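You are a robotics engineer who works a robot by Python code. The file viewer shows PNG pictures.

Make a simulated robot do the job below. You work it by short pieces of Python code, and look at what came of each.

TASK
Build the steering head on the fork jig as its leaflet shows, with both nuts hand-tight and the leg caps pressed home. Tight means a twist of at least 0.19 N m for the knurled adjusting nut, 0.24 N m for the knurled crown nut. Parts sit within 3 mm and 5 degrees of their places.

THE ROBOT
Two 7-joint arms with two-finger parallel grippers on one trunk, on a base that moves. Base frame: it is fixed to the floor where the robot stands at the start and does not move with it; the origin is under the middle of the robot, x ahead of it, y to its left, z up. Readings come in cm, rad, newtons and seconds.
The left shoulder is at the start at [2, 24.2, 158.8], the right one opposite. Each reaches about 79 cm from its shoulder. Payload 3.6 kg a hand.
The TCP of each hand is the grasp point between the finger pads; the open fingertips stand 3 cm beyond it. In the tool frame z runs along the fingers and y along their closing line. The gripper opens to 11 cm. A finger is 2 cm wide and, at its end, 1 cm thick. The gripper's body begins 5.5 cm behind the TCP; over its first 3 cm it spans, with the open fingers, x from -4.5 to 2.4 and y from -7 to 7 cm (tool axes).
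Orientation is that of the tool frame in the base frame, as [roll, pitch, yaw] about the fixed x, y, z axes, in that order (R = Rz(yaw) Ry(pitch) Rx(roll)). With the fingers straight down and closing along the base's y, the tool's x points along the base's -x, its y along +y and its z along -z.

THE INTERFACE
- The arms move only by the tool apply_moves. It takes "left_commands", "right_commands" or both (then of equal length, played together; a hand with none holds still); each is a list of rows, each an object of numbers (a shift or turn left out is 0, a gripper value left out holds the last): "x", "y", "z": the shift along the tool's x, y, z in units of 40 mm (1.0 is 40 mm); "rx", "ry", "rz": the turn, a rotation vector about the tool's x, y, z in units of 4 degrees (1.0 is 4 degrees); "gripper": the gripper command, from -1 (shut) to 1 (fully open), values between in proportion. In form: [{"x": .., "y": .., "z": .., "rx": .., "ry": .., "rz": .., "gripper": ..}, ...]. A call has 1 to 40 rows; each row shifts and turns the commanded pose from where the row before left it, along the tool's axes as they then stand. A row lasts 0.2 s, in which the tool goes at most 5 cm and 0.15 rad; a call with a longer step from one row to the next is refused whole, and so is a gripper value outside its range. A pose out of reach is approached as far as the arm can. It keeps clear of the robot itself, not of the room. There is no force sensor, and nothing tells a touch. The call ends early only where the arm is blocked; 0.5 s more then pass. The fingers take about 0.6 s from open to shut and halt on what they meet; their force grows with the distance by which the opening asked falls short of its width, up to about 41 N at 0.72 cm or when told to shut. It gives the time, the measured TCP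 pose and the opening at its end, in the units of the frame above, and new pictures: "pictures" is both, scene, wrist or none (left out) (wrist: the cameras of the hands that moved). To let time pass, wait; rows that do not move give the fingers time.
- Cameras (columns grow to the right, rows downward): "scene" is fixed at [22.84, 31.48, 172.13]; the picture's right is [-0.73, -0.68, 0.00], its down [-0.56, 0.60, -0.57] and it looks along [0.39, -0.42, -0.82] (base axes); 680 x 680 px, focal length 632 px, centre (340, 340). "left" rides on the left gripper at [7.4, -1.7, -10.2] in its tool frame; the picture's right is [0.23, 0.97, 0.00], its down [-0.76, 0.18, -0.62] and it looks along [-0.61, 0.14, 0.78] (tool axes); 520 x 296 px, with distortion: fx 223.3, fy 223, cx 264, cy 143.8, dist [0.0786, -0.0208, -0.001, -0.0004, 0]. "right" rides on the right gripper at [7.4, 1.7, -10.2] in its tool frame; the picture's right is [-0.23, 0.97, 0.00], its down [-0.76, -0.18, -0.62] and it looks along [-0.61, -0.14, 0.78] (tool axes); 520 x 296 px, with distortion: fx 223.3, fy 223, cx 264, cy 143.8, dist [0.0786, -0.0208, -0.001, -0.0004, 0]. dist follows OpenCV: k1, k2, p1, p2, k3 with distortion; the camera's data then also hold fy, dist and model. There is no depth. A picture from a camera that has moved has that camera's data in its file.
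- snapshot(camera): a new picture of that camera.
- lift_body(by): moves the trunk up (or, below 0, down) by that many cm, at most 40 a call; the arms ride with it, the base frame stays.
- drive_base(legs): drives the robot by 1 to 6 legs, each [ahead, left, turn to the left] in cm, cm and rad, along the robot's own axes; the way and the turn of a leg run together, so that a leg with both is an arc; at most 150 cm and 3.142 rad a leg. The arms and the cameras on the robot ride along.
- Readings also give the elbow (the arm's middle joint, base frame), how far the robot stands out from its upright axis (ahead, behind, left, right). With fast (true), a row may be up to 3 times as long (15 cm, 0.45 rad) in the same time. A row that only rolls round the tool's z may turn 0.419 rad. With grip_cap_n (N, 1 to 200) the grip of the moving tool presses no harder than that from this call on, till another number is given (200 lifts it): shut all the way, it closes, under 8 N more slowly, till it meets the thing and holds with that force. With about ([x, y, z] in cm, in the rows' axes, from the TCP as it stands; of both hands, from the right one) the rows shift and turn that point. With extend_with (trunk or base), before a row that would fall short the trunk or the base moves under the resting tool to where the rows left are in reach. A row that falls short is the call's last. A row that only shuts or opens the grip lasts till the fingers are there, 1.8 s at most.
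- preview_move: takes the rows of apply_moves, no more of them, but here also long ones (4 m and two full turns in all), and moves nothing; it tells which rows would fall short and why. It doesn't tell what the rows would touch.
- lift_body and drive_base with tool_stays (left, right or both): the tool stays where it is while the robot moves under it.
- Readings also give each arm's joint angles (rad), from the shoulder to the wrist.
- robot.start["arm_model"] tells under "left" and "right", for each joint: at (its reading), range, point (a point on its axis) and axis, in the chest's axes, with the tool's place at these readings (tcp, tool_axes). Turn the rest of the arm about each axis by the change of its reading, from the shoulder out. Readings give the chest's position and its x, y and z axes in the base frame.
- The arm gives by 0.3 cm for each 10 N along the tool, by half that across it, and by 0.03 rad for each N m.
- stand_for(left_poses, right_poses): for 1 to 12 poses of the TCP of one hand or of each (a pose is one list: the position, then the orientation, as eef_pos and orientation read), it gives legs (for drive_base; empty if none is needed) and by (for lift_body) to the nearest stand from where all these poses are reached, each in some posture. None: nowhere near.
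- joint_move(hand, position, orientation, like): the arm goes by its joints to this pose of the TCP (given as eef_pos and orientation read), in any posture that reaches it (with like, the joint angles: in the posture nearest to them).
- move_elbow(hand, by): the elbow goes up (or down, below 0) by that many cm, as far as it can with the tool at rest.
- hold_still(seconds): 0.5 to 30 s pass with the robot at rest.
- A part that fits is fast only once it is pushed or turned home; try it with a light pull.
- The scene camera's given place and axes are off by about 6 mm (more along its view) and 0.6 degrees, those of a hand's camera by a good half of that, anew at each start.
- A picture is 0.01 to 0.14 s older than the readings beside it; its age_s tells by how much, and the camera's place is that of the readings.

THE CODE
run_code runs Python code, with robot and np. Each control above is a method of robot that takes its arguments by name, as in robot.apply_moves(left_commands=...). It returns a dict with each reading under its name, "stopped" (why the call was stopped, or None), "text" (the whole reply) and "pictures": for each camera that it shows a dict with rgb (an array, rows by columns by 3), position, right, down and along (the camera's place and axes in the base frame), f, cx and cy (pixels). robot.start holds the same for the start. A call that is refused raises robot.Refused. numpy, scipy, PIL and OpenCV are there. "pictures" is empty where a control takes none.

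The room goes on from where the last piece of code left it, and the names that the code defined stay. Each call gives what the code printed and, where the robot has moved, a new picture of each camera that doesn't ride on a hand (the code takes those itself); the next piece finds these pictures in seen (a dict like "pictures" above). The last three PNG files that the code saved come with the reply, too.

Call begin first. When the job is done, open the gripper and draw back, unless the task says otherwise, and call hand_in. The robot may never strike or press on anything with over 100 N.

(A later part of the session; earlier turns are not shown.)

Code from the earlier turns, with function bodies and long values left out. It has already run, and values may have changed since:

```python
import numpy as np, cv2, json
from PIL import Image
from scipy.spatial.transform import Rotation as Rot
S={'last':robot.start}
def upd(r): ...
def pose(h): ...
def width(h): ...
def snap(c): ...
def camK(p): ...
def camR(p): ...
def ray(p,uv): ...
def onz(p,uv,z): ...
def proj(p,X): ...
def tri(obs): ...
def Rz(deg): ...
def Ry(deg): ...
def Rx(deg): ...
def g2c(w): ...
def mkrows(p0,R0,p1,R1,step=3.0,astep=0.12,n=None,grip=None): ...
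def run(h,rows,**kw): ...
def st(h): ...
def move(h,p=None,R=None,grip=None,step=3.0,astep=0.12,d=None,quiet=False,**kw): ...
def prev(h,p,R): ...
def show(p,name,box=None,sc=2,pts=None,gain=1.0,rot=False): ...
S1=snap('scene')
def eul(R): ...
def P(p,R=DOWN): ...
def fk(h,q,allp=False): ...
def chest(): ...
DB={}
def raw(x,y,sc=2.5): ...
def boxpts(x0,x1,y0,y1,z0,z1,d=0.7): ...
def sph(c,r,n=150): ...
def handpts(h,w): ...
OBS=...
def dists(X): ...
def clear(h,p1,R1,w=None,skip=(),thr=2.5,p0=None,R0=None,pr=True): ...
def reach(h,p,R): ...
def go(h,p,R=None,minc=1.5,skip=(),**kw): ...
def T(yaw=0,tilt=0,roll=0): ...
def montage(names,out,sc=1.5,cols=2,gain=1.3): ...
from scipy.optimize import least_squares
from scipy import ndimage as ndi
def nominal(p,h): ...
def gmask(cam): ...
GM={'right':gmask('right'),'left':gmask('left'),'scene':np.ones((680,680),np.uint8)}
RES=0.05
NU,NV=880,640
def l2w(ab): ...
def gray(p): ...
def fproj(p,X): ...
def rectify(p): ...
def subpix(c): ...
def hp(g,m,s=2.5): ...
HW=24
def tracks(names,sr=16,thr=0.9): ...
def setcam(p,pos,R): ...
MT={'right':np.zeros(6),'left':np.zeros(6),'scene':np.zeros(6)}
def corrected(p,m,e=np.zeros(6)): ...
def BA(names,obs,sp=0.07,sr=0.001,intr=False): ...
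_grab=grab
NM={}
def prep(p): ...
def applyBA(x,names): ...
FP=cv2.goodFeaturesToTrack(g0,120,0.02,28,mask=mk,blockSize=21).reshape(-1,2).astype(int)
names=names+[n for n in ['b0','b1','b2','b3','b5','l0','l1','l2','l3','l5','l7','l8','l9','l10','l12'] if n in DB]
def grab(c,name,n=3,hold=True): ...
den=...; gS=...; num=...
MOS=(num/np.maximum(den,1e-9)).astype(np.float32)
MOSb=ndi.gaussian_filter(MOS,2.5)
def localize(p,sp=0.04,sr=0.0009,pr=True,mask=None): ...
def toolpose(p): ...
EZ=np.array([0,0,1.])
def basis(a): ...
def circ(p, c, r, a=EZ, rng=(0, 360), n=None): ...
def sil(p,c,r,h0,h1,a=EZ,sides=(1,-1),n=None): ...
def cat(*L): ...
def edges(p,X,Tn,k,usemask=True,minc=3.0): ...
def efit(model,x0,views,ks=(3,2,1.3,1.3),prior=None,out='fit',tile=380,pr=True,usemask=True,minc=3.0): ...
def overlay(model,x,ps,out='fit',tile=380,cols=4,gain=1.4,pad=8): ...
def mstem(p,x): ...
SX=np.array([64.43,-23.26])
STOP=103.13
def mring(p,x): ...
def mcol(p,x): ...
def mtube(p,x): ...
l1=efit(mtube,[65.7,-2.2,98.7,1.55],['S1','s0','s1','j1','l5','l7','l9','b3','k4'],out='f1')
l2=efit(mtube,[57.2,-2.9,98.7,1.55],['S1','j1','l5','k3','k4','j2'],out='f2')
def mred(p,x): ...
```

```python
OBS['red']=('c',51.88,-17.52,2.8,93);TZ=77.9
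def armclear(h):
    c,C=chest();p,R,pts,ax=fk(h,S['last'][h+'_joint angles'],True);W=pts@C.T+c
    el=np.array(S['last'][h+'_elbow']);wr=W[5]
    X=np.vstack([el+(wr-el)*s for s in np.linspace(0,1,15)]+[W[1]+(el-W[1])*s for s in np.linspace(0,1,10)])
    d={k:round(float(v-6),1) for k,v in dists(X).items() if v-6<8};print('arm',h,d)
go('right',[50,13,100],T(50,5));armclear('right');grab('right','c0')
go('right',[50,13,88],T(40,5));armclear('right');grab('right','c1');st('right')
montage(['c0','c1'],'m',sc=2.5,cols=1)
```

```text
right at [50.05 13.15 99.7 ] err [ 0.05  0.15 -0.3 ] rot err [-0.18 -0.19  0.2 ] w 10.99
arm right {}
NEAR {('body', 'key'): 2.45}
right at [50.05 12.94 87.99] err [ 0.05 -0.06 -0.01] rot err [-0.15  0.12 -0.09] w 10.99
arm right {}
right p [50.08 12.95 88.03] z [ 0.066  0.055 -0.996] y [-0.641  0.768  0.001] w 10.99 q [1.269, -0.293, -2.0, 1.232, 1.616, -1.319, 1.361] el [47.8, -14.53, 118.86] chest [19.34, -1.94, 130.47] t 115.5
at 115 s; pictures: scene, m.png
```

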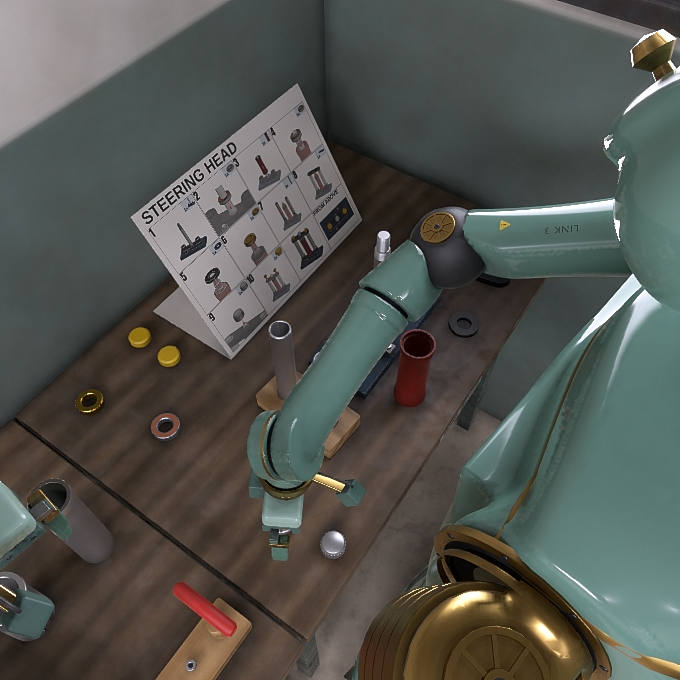

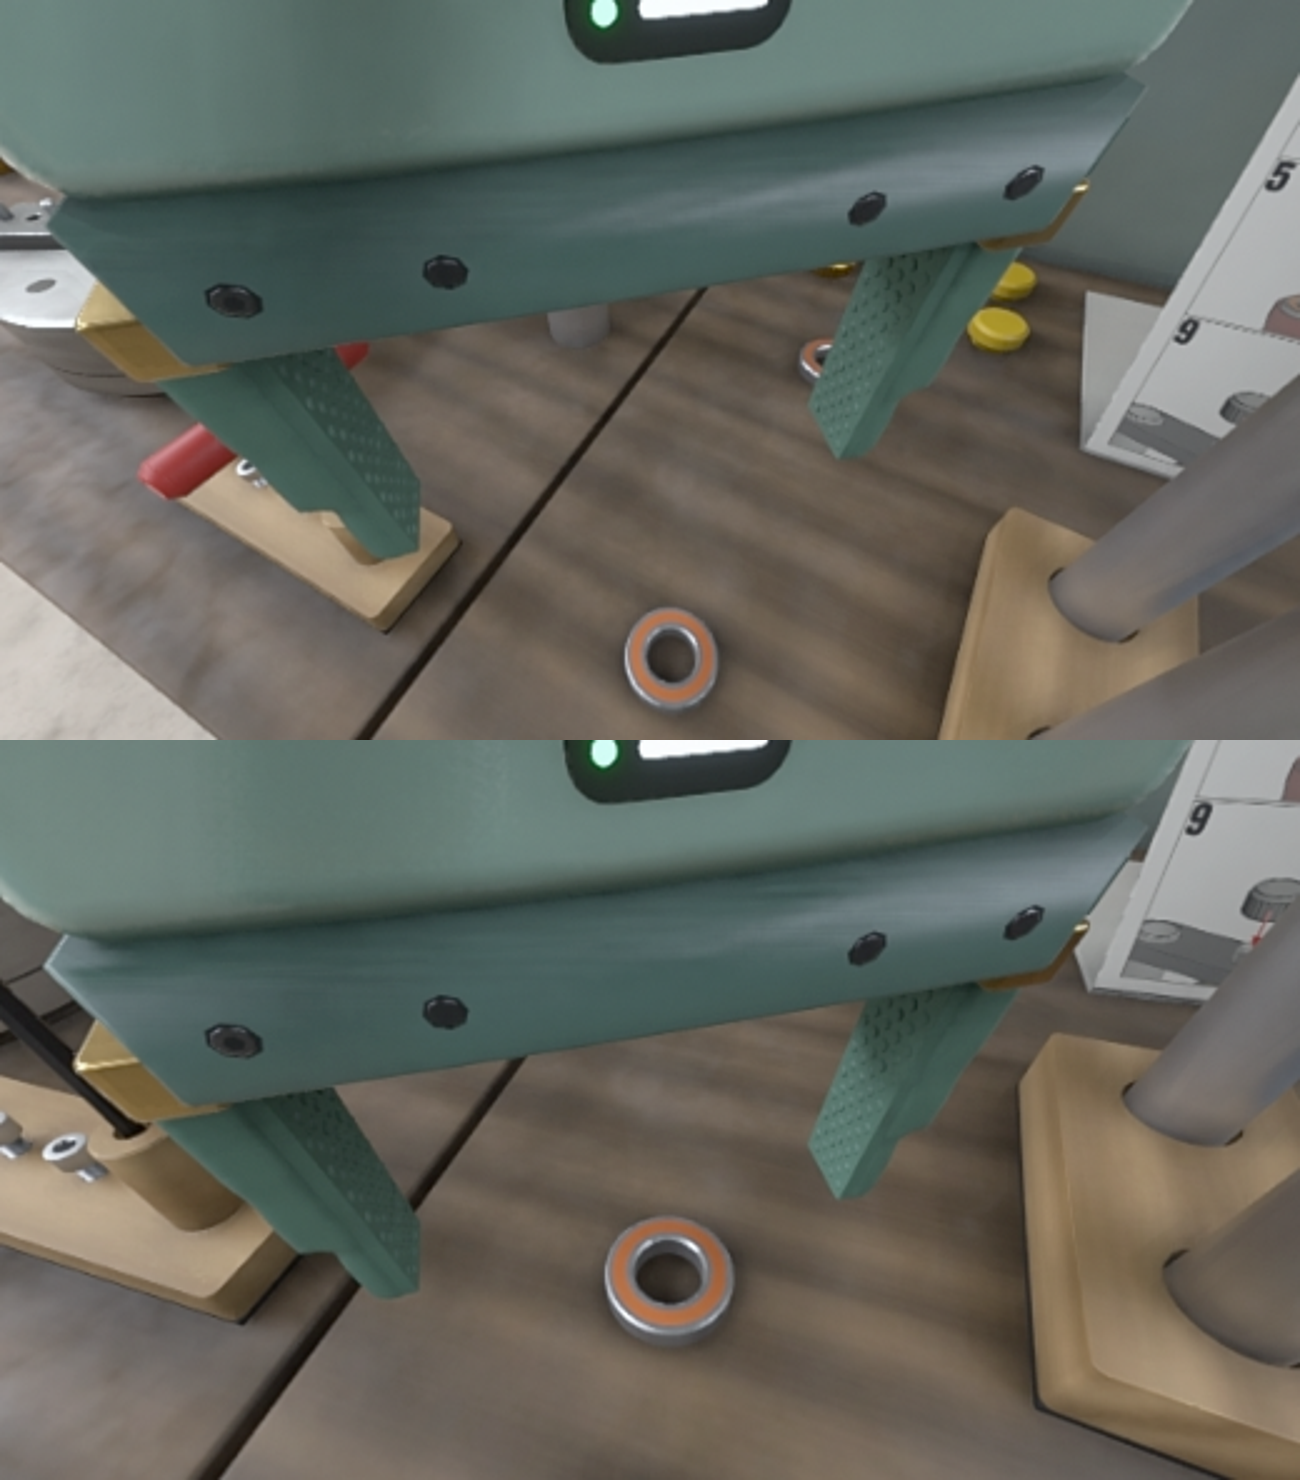

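```python
def mseal(p,x):
    c=np.array(x[:3]);return cat(circ(p,c,x[3]),circ(p,c,x[4]))
X,_=tri([(S1,(281.5,517.5)),(DB['c0'],raw(671,656)),(DB['c1'],raw(669,1272-740))]);print(X,_)
b1=efit(mseal,np.r_[X,2.1,1.55],['S1','c0','c1','j1','k3','l9'],out='f1',ks=(1.5,1.3,1.0))
def mbo(p,x):
    c=np.array(b1[:3]);return cat(circ(p,c-[0,0,.05],x[0]-.03,rng=(100,260)),circ(p,c-[0,0,x[1]-.05],x[0]-.03,rng=(-60,60)),circ(p,c-[0,0,.05],x[2],rng=(-70,70)))
efit(mbo,[2.35,1.2,1.28],['c0','c1','S1'],out='f2',ks=(1.5,1.3,1.0),tile=500)
p=DB['c1'];tp,tR=toolpose(p)
F=np.array([[x_,s*5.5,z] for s in(1,-1) for x_ in(1,-1) for z in np.arange(-5,3.1,.5)]+[[x_,s*5.5,3] for s in(1,-1) for x_ in np.arange(-1,1,.25)])
show(p,'f3',(60,40,460,220),4,fproj(p,tp+F@tR.T),1.3,True);
```

```text
[51.822 12.702 79.238] [array([-0. , -0.3]), array([-0.1,  0.2]), array([ 0.5, -0.5])]
fit [51.81  12.66  79.38   2.148  1.475] sd [0.004 0.006 0.009 0.004 0.004] res [(102, 0.32), (87, 0.39), (96, 0.34), (102, 0.38), (102, 0.52), (77, 0.35)]
fit [2.383 0.707 1.216] sd [0.007 0.029 0.006] res [(49, 0.22), (58, 0.18), (55, 0.45)]
at 115 s; pictures: f1.png, f2.png, f3.png
```

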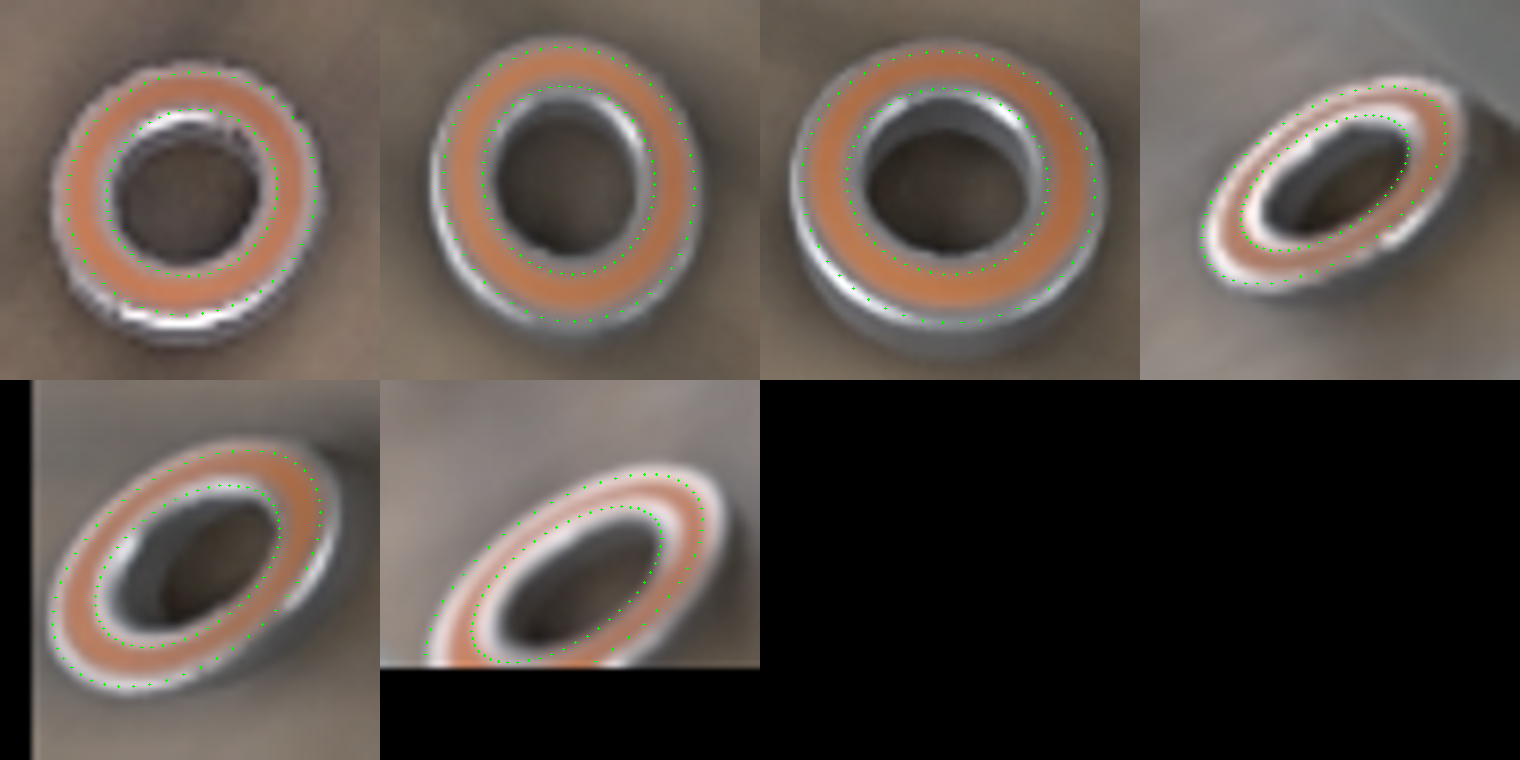

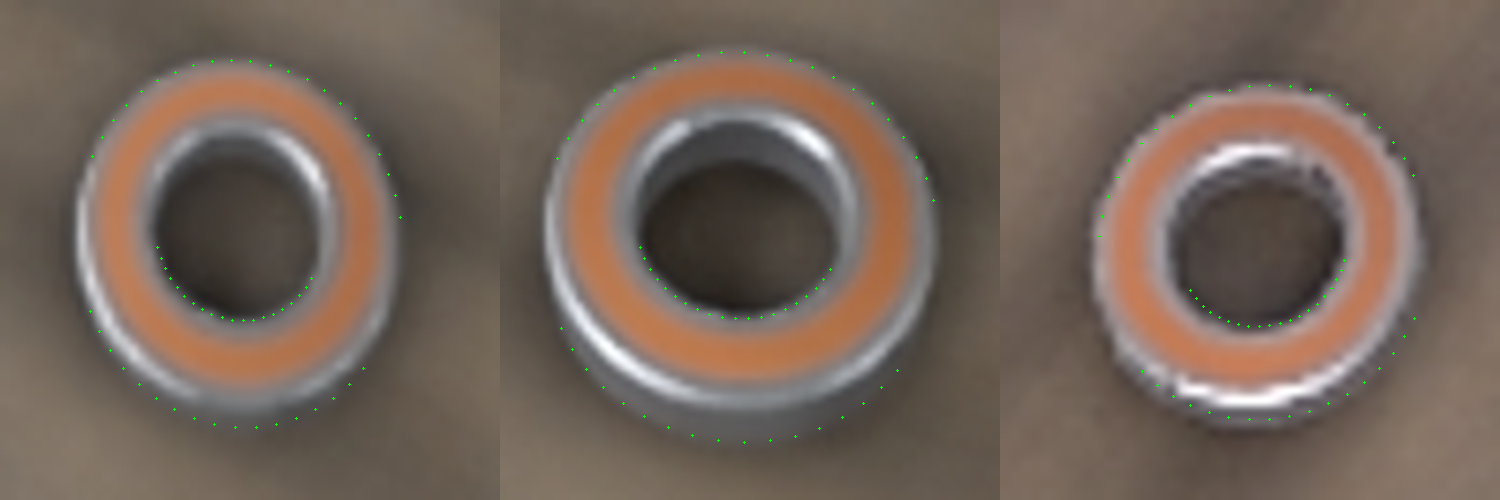

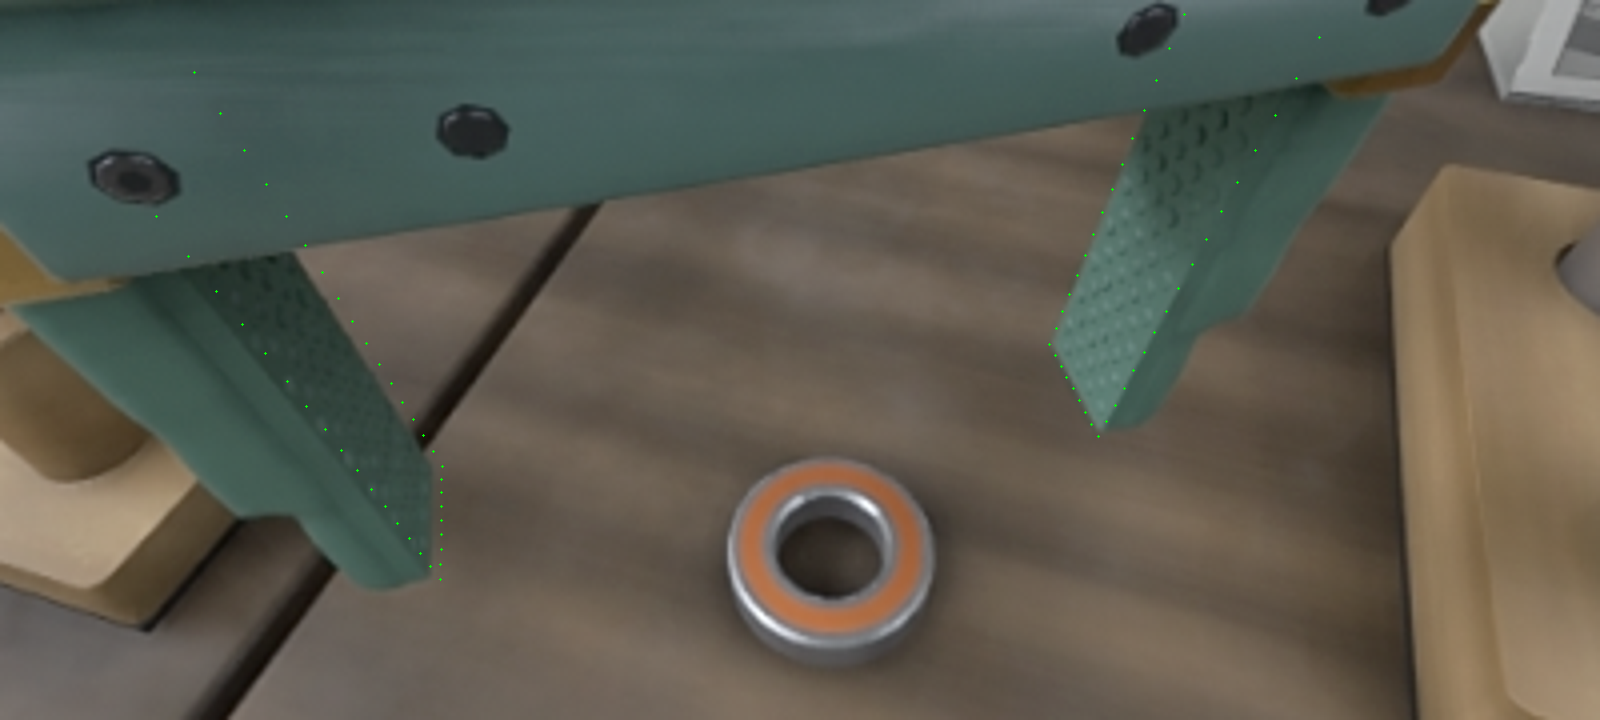

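```python
def sweep(a,b,c,hw,zs=np.arange(77,79,0.05)):
    gx,gy=np.meshgrid(np.arange(-hw,hw,.08)+c[0],np.arange(-hw,hw,.08)+c[1]);out=[]
    for z in zs:
        X=np.stack([gx,gy,gx*0+z],-1);I=[];M=1
        for n in(a,b):
            p=DB[n];uv=fproj(p,X).astype(np.float32);g=cv2.remap(np.log(gray(p)+5),uv[...,0],uv[...,1],cv2.INTER_LINEAR)
            m=cv2.remap(GM[p['cam']],uv[...,0],uv[...,1],cv2.INTER_NEAREST);M=M*cv2.erode(m,np.ones((15,15)))
            I.append(hp(g,m,2)-hp(g,m,8))
        M=M>0
        if M.sum()<200: return None
        out.append(np.corrcoef(I[0][M],I[1][M])[0,1])
    i=np.argmax(out);return round(zs[i],2),round(out[i],2)
print(sweep('c0','c1',(57,17),3),sweep('c0','c1',(57,9),2.5),sweep('c1','S1',(57,17),3),sweep('c1','c0',(58,23),2.5))
print(sweep('j0','j3',(77,-33),3),sweep('j1','j3',(77,-27),3),sweep('j1','j2',(75,-14),3),sweep('k0','k1',(77,-38),3),sweep('k1','j3',(77,-38),3),sweep('k3','k1',(57,-28),2))
def chroma(p,w=(1,0,-1)):
    q=dict(p);a=p['rgb'].astype(np.float32)@np.array(w,np.float32);q['sm']=np.repeat(cv2.GaussianBlur(a,(0,0),0.5)[...,None],3,2);return q
b1=efit(mseal,[51.81,12.66,79.3,2.05,1.55],[chroma(DB[n]) for n in ['S1','c0','c1','j1','k3','l9']],out='f1',ks=(1.5,1.3,1.0))
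X,_=tri([(S1,(165,425.5)),(DB['l7'],raw(200,412,1.5))]);print(X,_)
b2=efit(mseal,np.r_[X,2.05,1.55],[chroma(DB[n]) for n in ['S1','l3','l4','l7','l8','l9','b3','j2']],out='f2',ks=(1.5,1.3,1.0))
```

```text
(np.float64(78.95), np.float64(0.94)) (np.float64(78.45), np.float64(0.99)) (np.float64(78.85), np.float64(0.79)) (np.float64(77.95), np.float64(0.99))
(np.float64(78.05), np.float64(0.25)) (np.float64(77.05), np.float64(0.32)) (np.float64(78.95), np.float64(0.21)) (np.float64(78.4), np.float64(0.93)) (np.float64(78.35), np.float64(0.94)) (np.float64(78.1), np.float64(0.8))
fit [51.942 12.707 79.289  2.057  1.559] sd [0.003 0.003 0.007 0.003 0.003] res [(102, 0.07), (102, 0.37), (102, 0.14), (102, 0.24), (102, 0.18), (80, 0.37)]
[76.851 15.023 79.172] [array([0., 0.]), array([0., 0.])]
fit [77.032 15.008 79.206  2.095  1.504] sd [0.006 0.006 0.012 0.004 0.005] res [(102, 0.15), (40, 0.49), (30, 0.48), (102, 0.14), (102, 0.14), (102, 0.36), (102, 0.5), (102, 0.52)]
at 115 s; pictures: f1.png, f2.png
```

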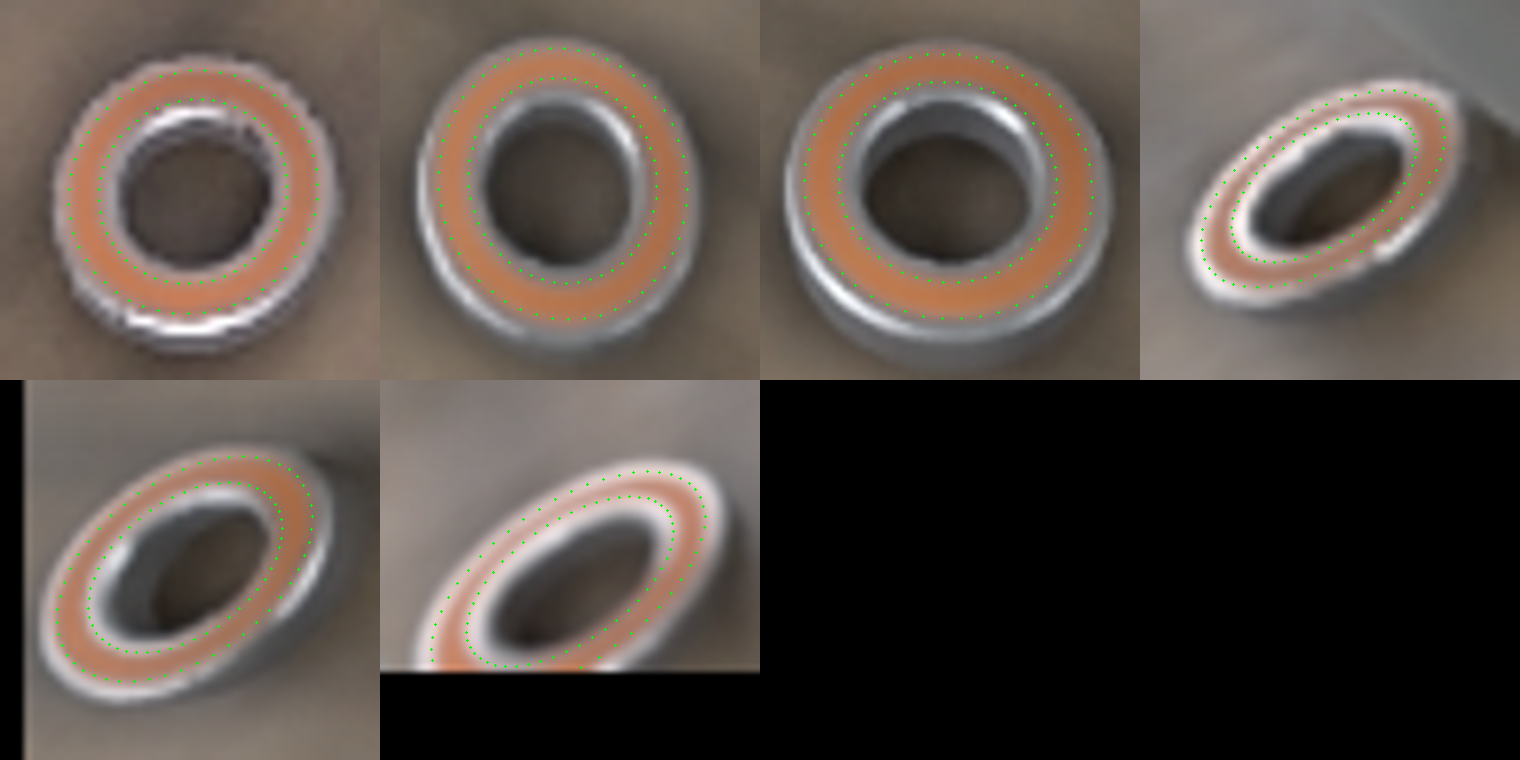

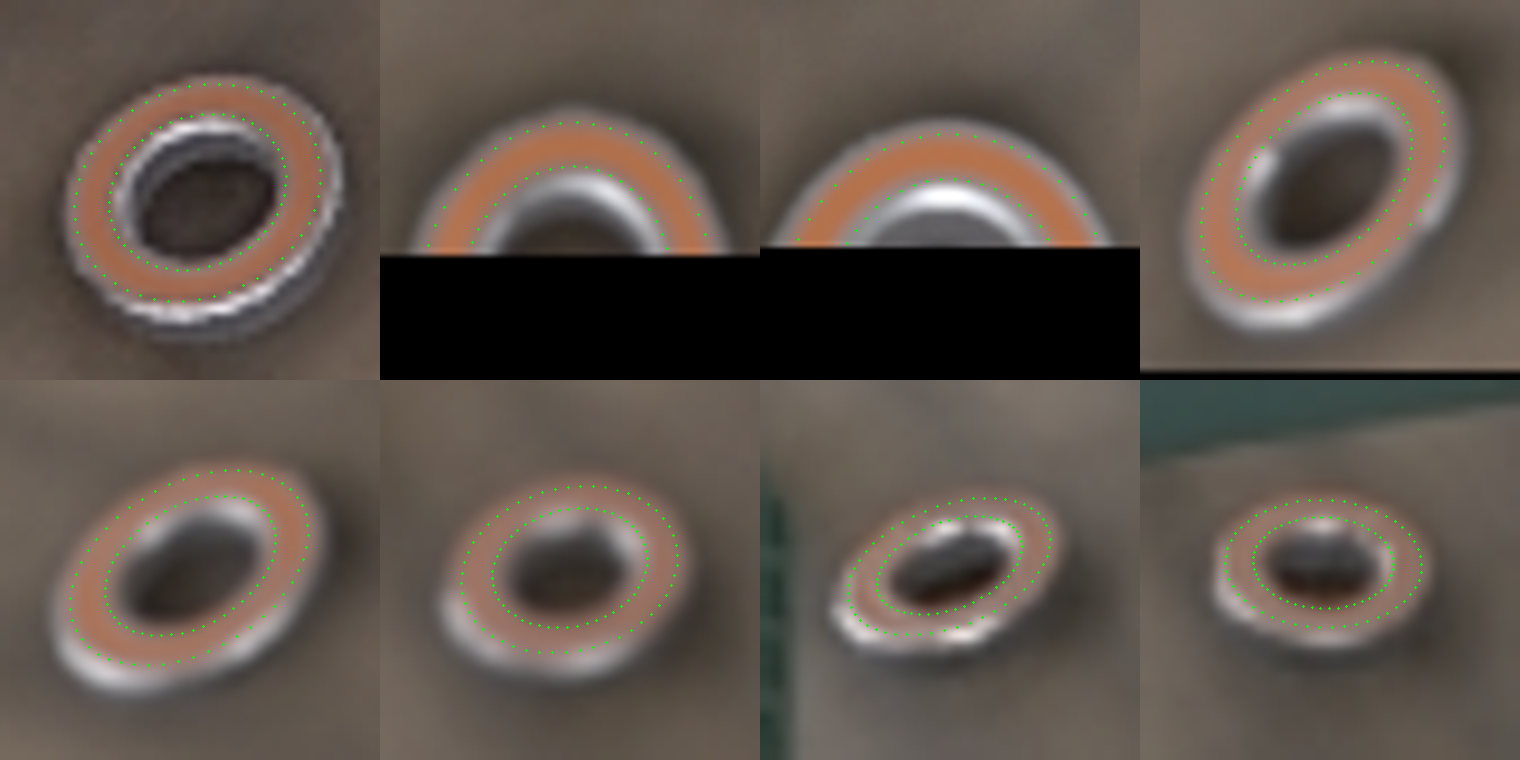

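```python
TZ=78.1
OBS['crown']=('c',43.7,10.3,1.9,80.3);OBS['block']=('c',56.5,-3.2,5.5,81)
X,_=tri([(S1,(333,542)),(DB['j1'],raw(38,692))]);print('crown',X,_)
def handpts(h,w):
    s=1 if h=='right' else -1
    f=np.r_[boxpts(-1,1,w/2,w/2+1,0,3,.5),boxpts(-1,1,w/2,w/2+1.8,-5.5,0.5,.5)]
    return dict(fing=np.r_[f,f*[1,-1,1]],body=np.r_[boxpts(-4.5,2.4,-7,7,-8.5,-5.5),boxpts(-4.5,3.3,-5,5,-13.5,-8.5,1)],
      wrist=np.r_[sph([0,0,-15],5),sph([0,0,-19.5],6)],cam=np.r_[sph([8.1,1.9*s,-11.1],2.8),sph([6.3,1.4*s,-13.5],1.8,40)])
Rb=T(52,48);CORN=np.array([1,0,3.])
B1=np.array([51.93,12.70,78.1])
pg=B1+[0,0,0.15]-Rb@CORN;print(pg)
clear('right',pg+[0,0,5],Rb,w=7);clear('right',pg,Rb,w=7,p0=pg+[0,0,5],R0=Rb)
print(reach('right',pg+[0,0,5],Rb),reach('right',pg,Rb))
```

```text
crown [43.515 10.269 79.806] [array([-0., -0.]), array([ 0., -0.])]
[50.969 11.47  81.001]
NEAR {('fing', 'crown'): 1.87, ('fing', 'table'): 0.15, ('body', 'block'): 2.33, ('cam', 'table'): 1.53}
True True
at 115 s; pictures: scene
```

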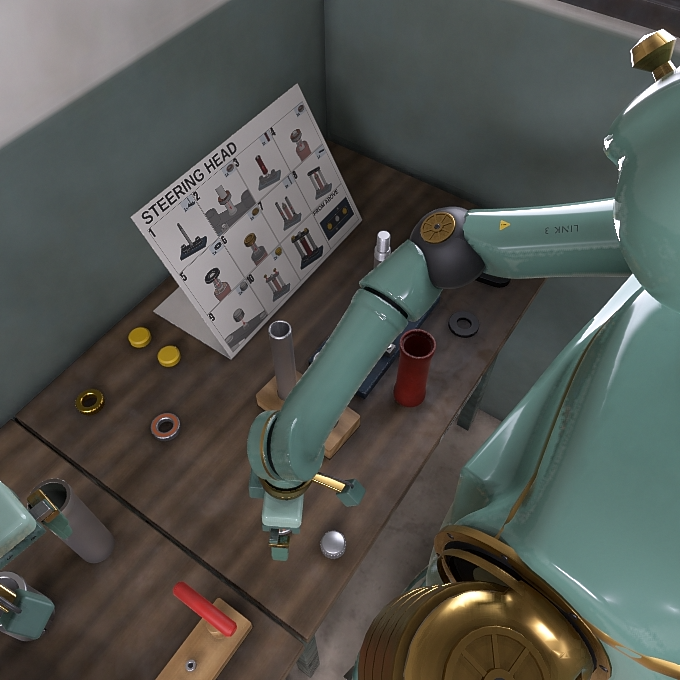

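```python
def grip(h,w,n=1,**kw):
    r=run(h,[dict(gripper=g2c(w))]*n,**kw);print('grip',width(h));return r
grip('right',7)
go('right',pg+[0,0,4.5],Rb,step=2,astep=0.08);armclear('right');st('right')
p=grab('right','c2');show(p,'r1',rot=True,sc=2.5,gain=1.3)
```

```text
grip 7.0
NEAR {('body', 'key'): 2.47}
right at [50.84 11.5  85.75] err [-0.129  0.03   0.249] rot err [-0.28  0.09  0.12] w 7.0
arm right {'leg2': 7.2, 'red': 7.8}
right p [50.84 11.5  85.75] z [ 0.455  0.583 -0.673] y [-0.789  0.614 -0.002] w 7.0 q [1.051, 0.038, -2.072, 1.58, 0.227, -0.962, 1.747] el [46.73, -24.54, 112.18] chest [19.34, -1.97, 130.47] t 118.4
at 119 s; pictures: scene, r1.png
```

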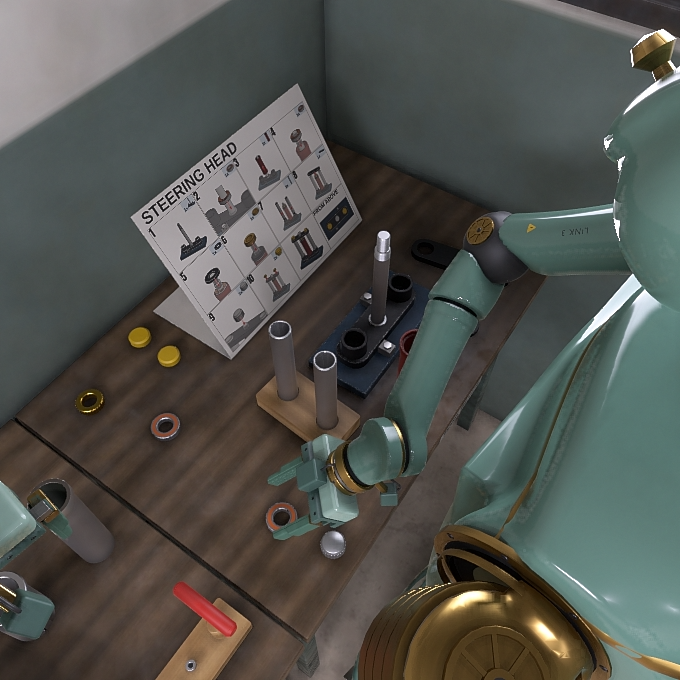

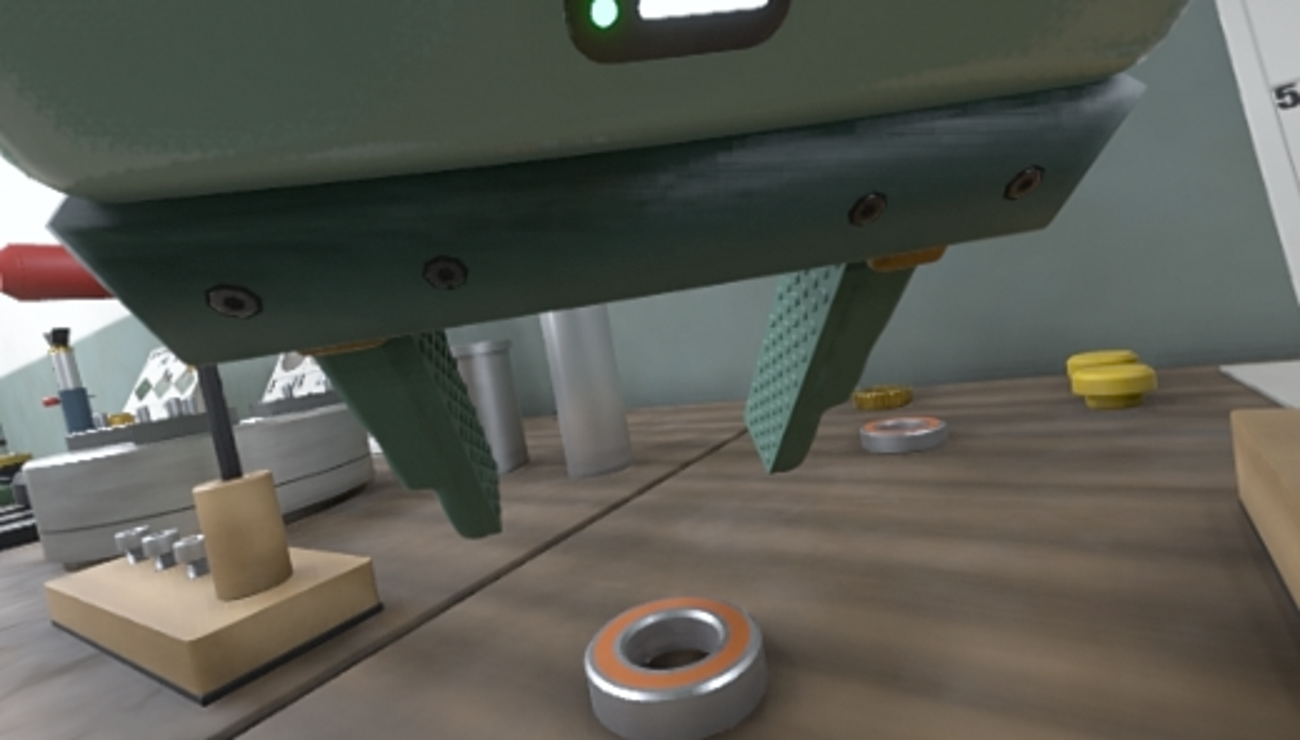

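```python
def fmask(p,extra=0.25):
    # mask of the own gripper for the present opening
    h=p['cam'];m=np.ones((740,1300),np.uint8)
    poly=[(0,0),(1200,0),(1160,90),(1055,235),(190,372),(40,225),(0,180)] if h=='right' else [(110,0),(1300,0),(1300,170),(1290,255),(1110,355),(235,225),(140,70)]
    cv2.fillPoly(m,[np.array(poly)],0);m=cv2.resize(m,(520,296),interpolation=cv2.INTER_NEAREST)[::-1,::-1].copy()
    tp,tR=toolpose(p);w=p['w']
    for s in(1,-1):
        for b in[(1+extra,w/2-extra*.6,w/2+1+extra,0,3+extra),(1+extra,w/2-extra*.6,w/2+2.2,-5.5,0.7)]:
            X=np.array([[x_,s*y,z] for x_ in(-b[0],b[0]) for y in b[1:3] for z in b[3:5]])
            uv=fproj(p,tp+X@tR.T);uv=uv[uv[:,0]>-900];cv2.fillConvexPoly(m,cv2.convexHull(uv.round().astype(np.int32)),0)
    return m
def grab(c,name,n=3,hold=True):
    if hold: upd(robot.hold_still(seconds=0.5))
    p=prep(_grab(c,name,n))
    if c!='scene': p['mask']=fmask(p)
    return p
move('right',d=[0,0,-3],step=1)
p=grab('right','c3');tp,tR=toolpose(p);print('tool',tp,'corner',tp+tR@CORN)
def mb(p,x): return mseal(p,np.r_[x[:3],2.057,1.559])
for n in['c2','c3']: xb=efit(mb,[51.93,12.7,79.27],[chroma(DB[n])],out=None)
def mbo(p,x):
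    c=np.array(xb[:3]);return cat(sil(p,c,x[0],-1,-.2,n=6),circ(p,c-[0,0,x[1]-.04],x[0]-.03,rng=(-75,75)))
efit(mbo,[2.35,1.2],['c3'],out='f2',ks=(2,1.3,1.0),tile=700);
```

```text
right at [50.89 11.59 82.55] err [ 0.04  0.08 -0.2 ] rot err [-0.07  0.1  -0.13] w 7.0
tool [50.871 11.526 82.627] corner [51.825 12.743 79.868]
fit [51.904 12.592 79.328] sd [0.016 0.016 0.013] res [(102, 0.08)]
fit [51.902 12.612 79.149] sd [0.02  0.02  0.011] res [(102, 0.11)]
fit [2.357 1.148] sd [0.007 0.008] res [(32, 0.2)]
at 120 s; pictures: scene, f2.png
```

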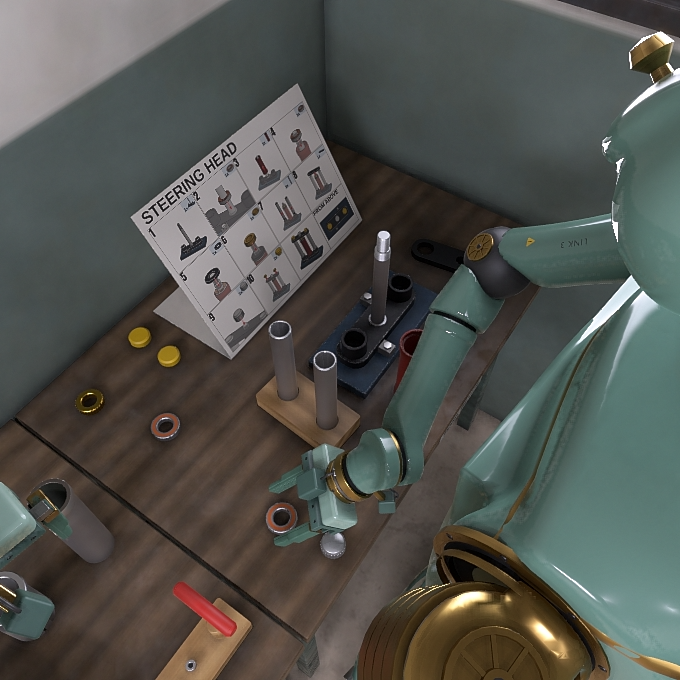

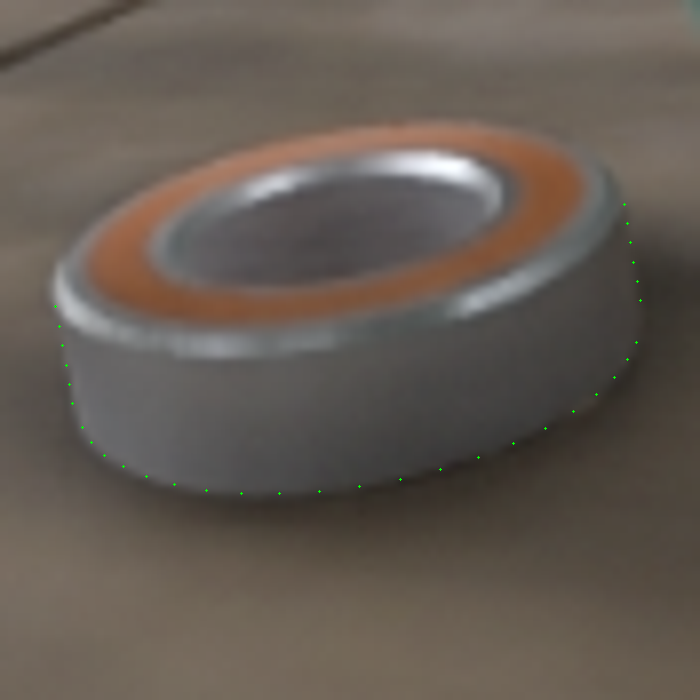

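```python
move('right',d=[0.08,-0.13,-1.72],step=0.6)
p=grab('right','c4');tp,tR=toolpose(p);xb=efit(mb,[51.93,12.7,79.2],[chroma(p)],out=None);print('corner',tp+tR@CORN)
grip('right',5.3)
grip('right',0,grip_cap_n=35)
p=grab('right','c5');show(p,'r1',rot=True,sc=2.5,gain=1.3);st('right')
```

```text
right at [50.78 11.33 80.86] err [-0.21 -0.12 -0.01] rot err [0. 0. 0.] w 7.0
fit [51.866 12.718 79.135] sd [0.027 0.028 0.01 ] res [(102, 0.25)]
corner [51.746 12.594 78.132]
grip 5.31
grip 4.61
right p [50.8  11.31 80.9 ] z [ 0.454  0.583 -0.674] y [-0.788  0.616  0.001] w 4.61 q [0.96, 0.007, -2.096, 1.403, 0.091, -0.843, 1.77] el [44.62, -23.8, 109.7] chest [19.41, -1.87, 130.42] t 123.8
at 124 s; pictures: scene, r1.png
```

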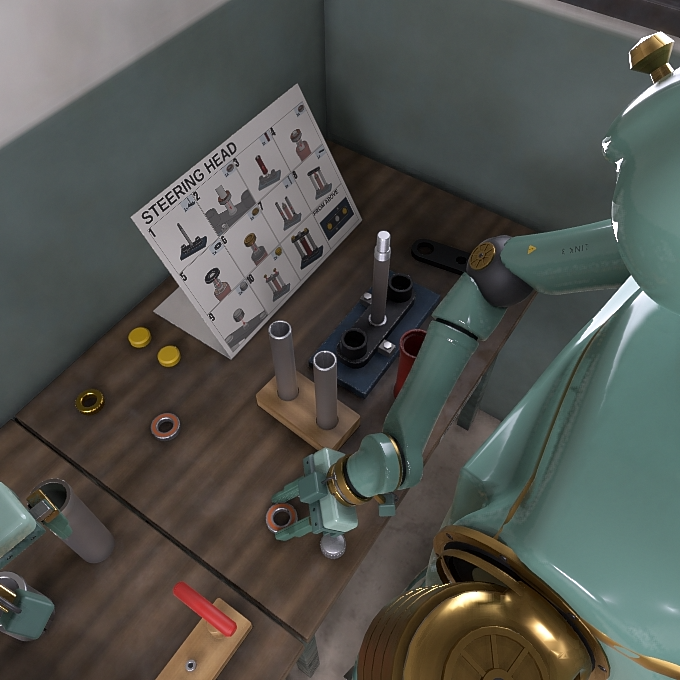

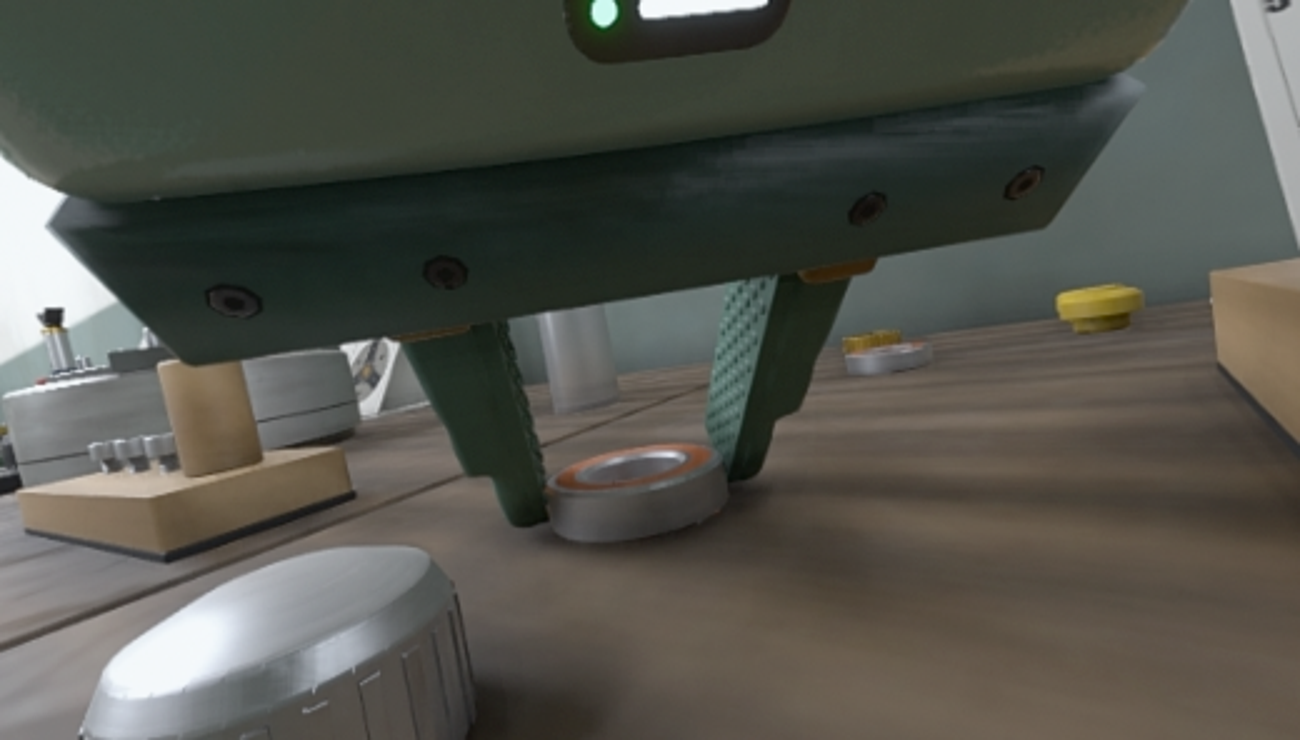

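```python
move('right',d=[0,0,5],step=1.2)
p=grab('right','c6')
def mbear(p,x):
    c=np.array(x[:3]);a=np.array([x[3],x[4],1.]);a/=np.linalg.norm(a)
    return cat(circ(p,c,2.057,a),circ(p,c,1.559,a))
def mbear2(p,x):
    c=np.array(x[:3]);a=np.array([x[3],x[4],1.]);a/=np.linalg.norm(a)
    return circ(p,c-a*1.12,2.33,a,rng=(-70,70),n=40)
def both(m1,m2): return lambda p,x:(m1 if p.get('chr') else m2)(p,x)
def chroma(p,w=(1,0,-1)):
    p=DB[p] if isinstance(p,str) else p
    q=dict(p);a=p['rgb'].astype(np.float32)@np.array(w,np.float32);q['sm']=np.repeat(cv2.GaussianBlur(a,(0,0),0.5)[...,None],3,2);q['chr']=True;return q
for n in ['c5','c6']:
    p=DB[n];tp,tR=toolpose(p);c0=tp+tR@CORN+[0.1,0.1,1.0]
    xb=efit(both(mbear,mbear2),np.r_[c0,0,0],[chroma(p),p],out='f1',tile=600)
    a=np.r_[xb[3:5],1];print(n,'in tool',tR.T@(xb[:3]-tp),tR.T@a/np.linalg.norm(a))
print(width('right'))
```

```text
right at [50.84 11.37 86.02] err [0.04 0.06 0.12] rot err [0. 0. 0.] w 4.61
fit [51.824 12.656 79.205  0.009  0.007] sd [0.027 0.028 0.011 0.003 0.003] res [(93, 0.23), (37, 0.12)]
c5 in tool [0.177 0.056 2.378] [-0.746 -0.002 -0.666]
fit [51.83  12.646 84.259  0.008 -0.002] sd [0.032 0.034 0.012 0.003 0.003] res [(92, 0.31), (37, 0.33)]
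c6 in tool [0.182 0.054 2.362] [-0.741 -0.006 -0.671]
4.61
at 126 s; pictures: scene, f1.png
```

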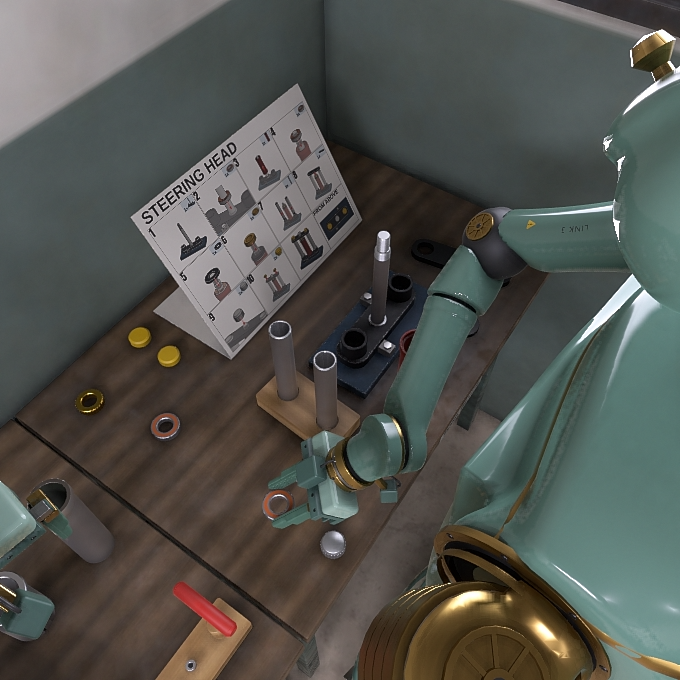

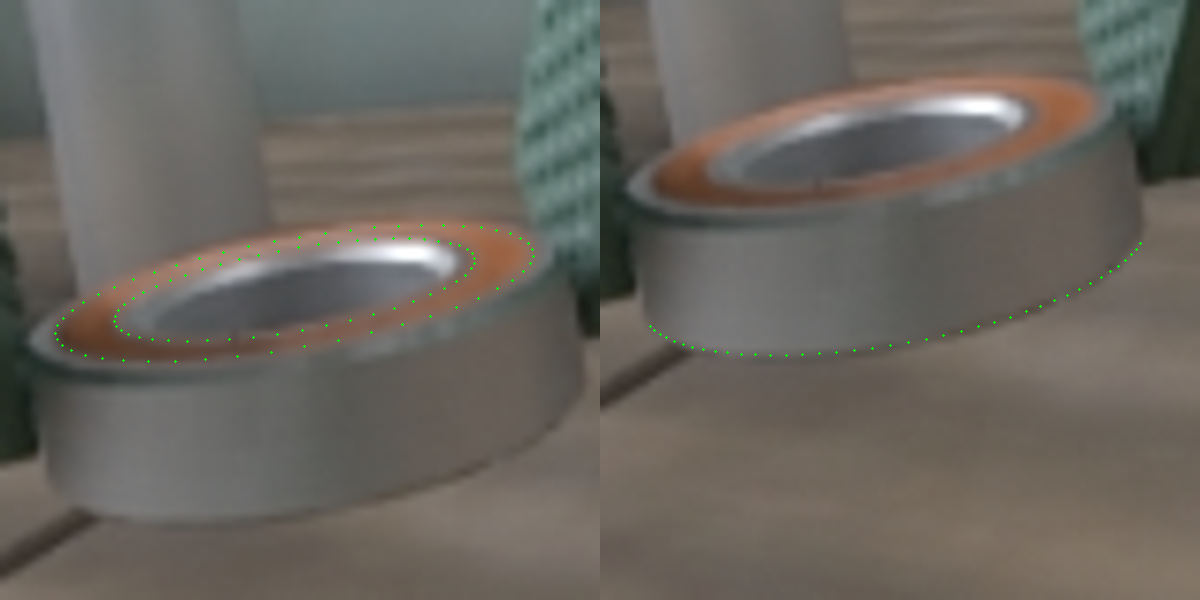

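```python
HB=np.array([0.18,0.055,2.37])
for yaw in(30,35,40,45):
    R=T(yaw,48);print(yaw);clear('right',np.r_[SX,83.7]-R@HB,R,w=5.5,p0=np.r_[SX,106]-R@HB,R0=R,thr=3)
go('right',[51,9,110],T(52,48),step=3);armclear('right')
Rb=T(38,48)
go('right',np.r_[SX,109]-Rb@HB+[-2,0,2],Rb);st('right');armclear('right')
```

```text
30
NEAR {('fing', 'stem'): 1.45, ('fing', 'sockL'): 1.38, ('fing', 'sockR'): 0.14, ('body', 'stem'): 1.47, ('body', 'red'): 1.5}
35
NEAR {('fing', 'stem'): 1.45, ('fing', 'sockL'): 1.44, ('fing', 'sockR'): 0.01, ('body', 'stem'): 1.47, ('body', 'red'): 2.16, ('body', 'sockR'): 2.92}
40
NEAR {('fing', 'stem'): 1.45, ('fing', 'sockL'): 1.56, ('fing', 'sockR'): 0.01, ('body', 'stem'): 1.47, ('body', 'red'): 2.72, ('body', 'sockR'): 2.61}
45
NEAR {('fing', 'stem'): 1.45, ('fing', 'sockL'): 1.73, ('fing', 'sockR'): 0.07, ('body', 'stem'): 1.47, ('body', 'sockR'): 2.41}
right at [ 51.2    8.85 110.  ] err [ 0.2  -0.15  0.  ] rot err [-0.07 -0.02 -0.07] w 4.61
arm right {}
right at [ 61.03 -24.38 112.37] err [-0.141 -0.066 -0.35 ] rot err [ 0.31  0.01 -0.04] w 4.61
right p [ 61.03 -24.38 112.37] z [ 0.586  0.461 -0.667] y [-0.615  0.788  0.004] w 4.61 q [1.787, 1.293, -1.958, 2.3, 1.168, -0.705, 0.81] el [32.59, -55.53, 131.37] chest [19.35, -1.87, 130.76] t 130.7
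arm right {}
at 131 s; pictures: scene
```

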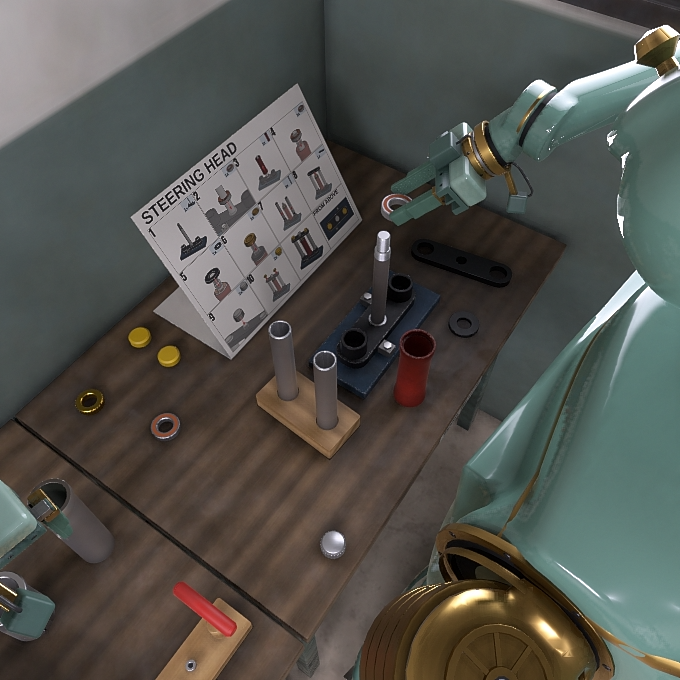

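```python
Rb=T(36,48)
go('right',np.r_[SX,STOP+1.2+1.0]-Rb@HB,Rb,step=1.5,skip=('stem',))
def look(name):
    p=grab('right',name);localize(p);s=grab('scene',name+'s',hold=False);return p,s
p,s=look('d0')
tp,tR=toolpose(p);c0=tp+tR@HB;print('pred top centre',c0)
def mstemtop(p,x):
    c=np.r_[x[:2],STOP]
    return cat(sil(p,c,1.0,-2.0,-0.5,n=8),sil(p,c,1.255,-14,-5,n=20))
xb=efit(both(mbear,mbear2),np.r_[c0,0,0],[chroma(p),p,chroma(s)],out='f1',tile=500)
xs_=efit(mstemtop,SX,[p,s],out='f2',tile=500,ks=(1.5,1.2))
show(p,'r1',rot=True,sc=2.5,gain=1.3);
```

```text
right at [ 62.89 -24.21 107.07] err [-0.245  0.059  0.02 ] rot err [-0.01 -0.09 -0.22] w 4.61
loc 63 rms 0.18 [-0.04   0.022  0.062] [-0.004 -0.05   0.064]
pred top centre [ 64.185 -23.212 105.413]
fit [ 64.241 -23.201 105.414  -0.019  -0.002] sd [0.01  0.007 0.004 0.003 0.003] res [(92, 0.31), (37, 0.6), (66, 0.17)]
fit [ 64.388 -23.238] sd [0.008 0.007] res [(16, 0.19), (52, 0.08)]
at 133 s; pictures: scene, f1.png, f2.png, r1.png
```

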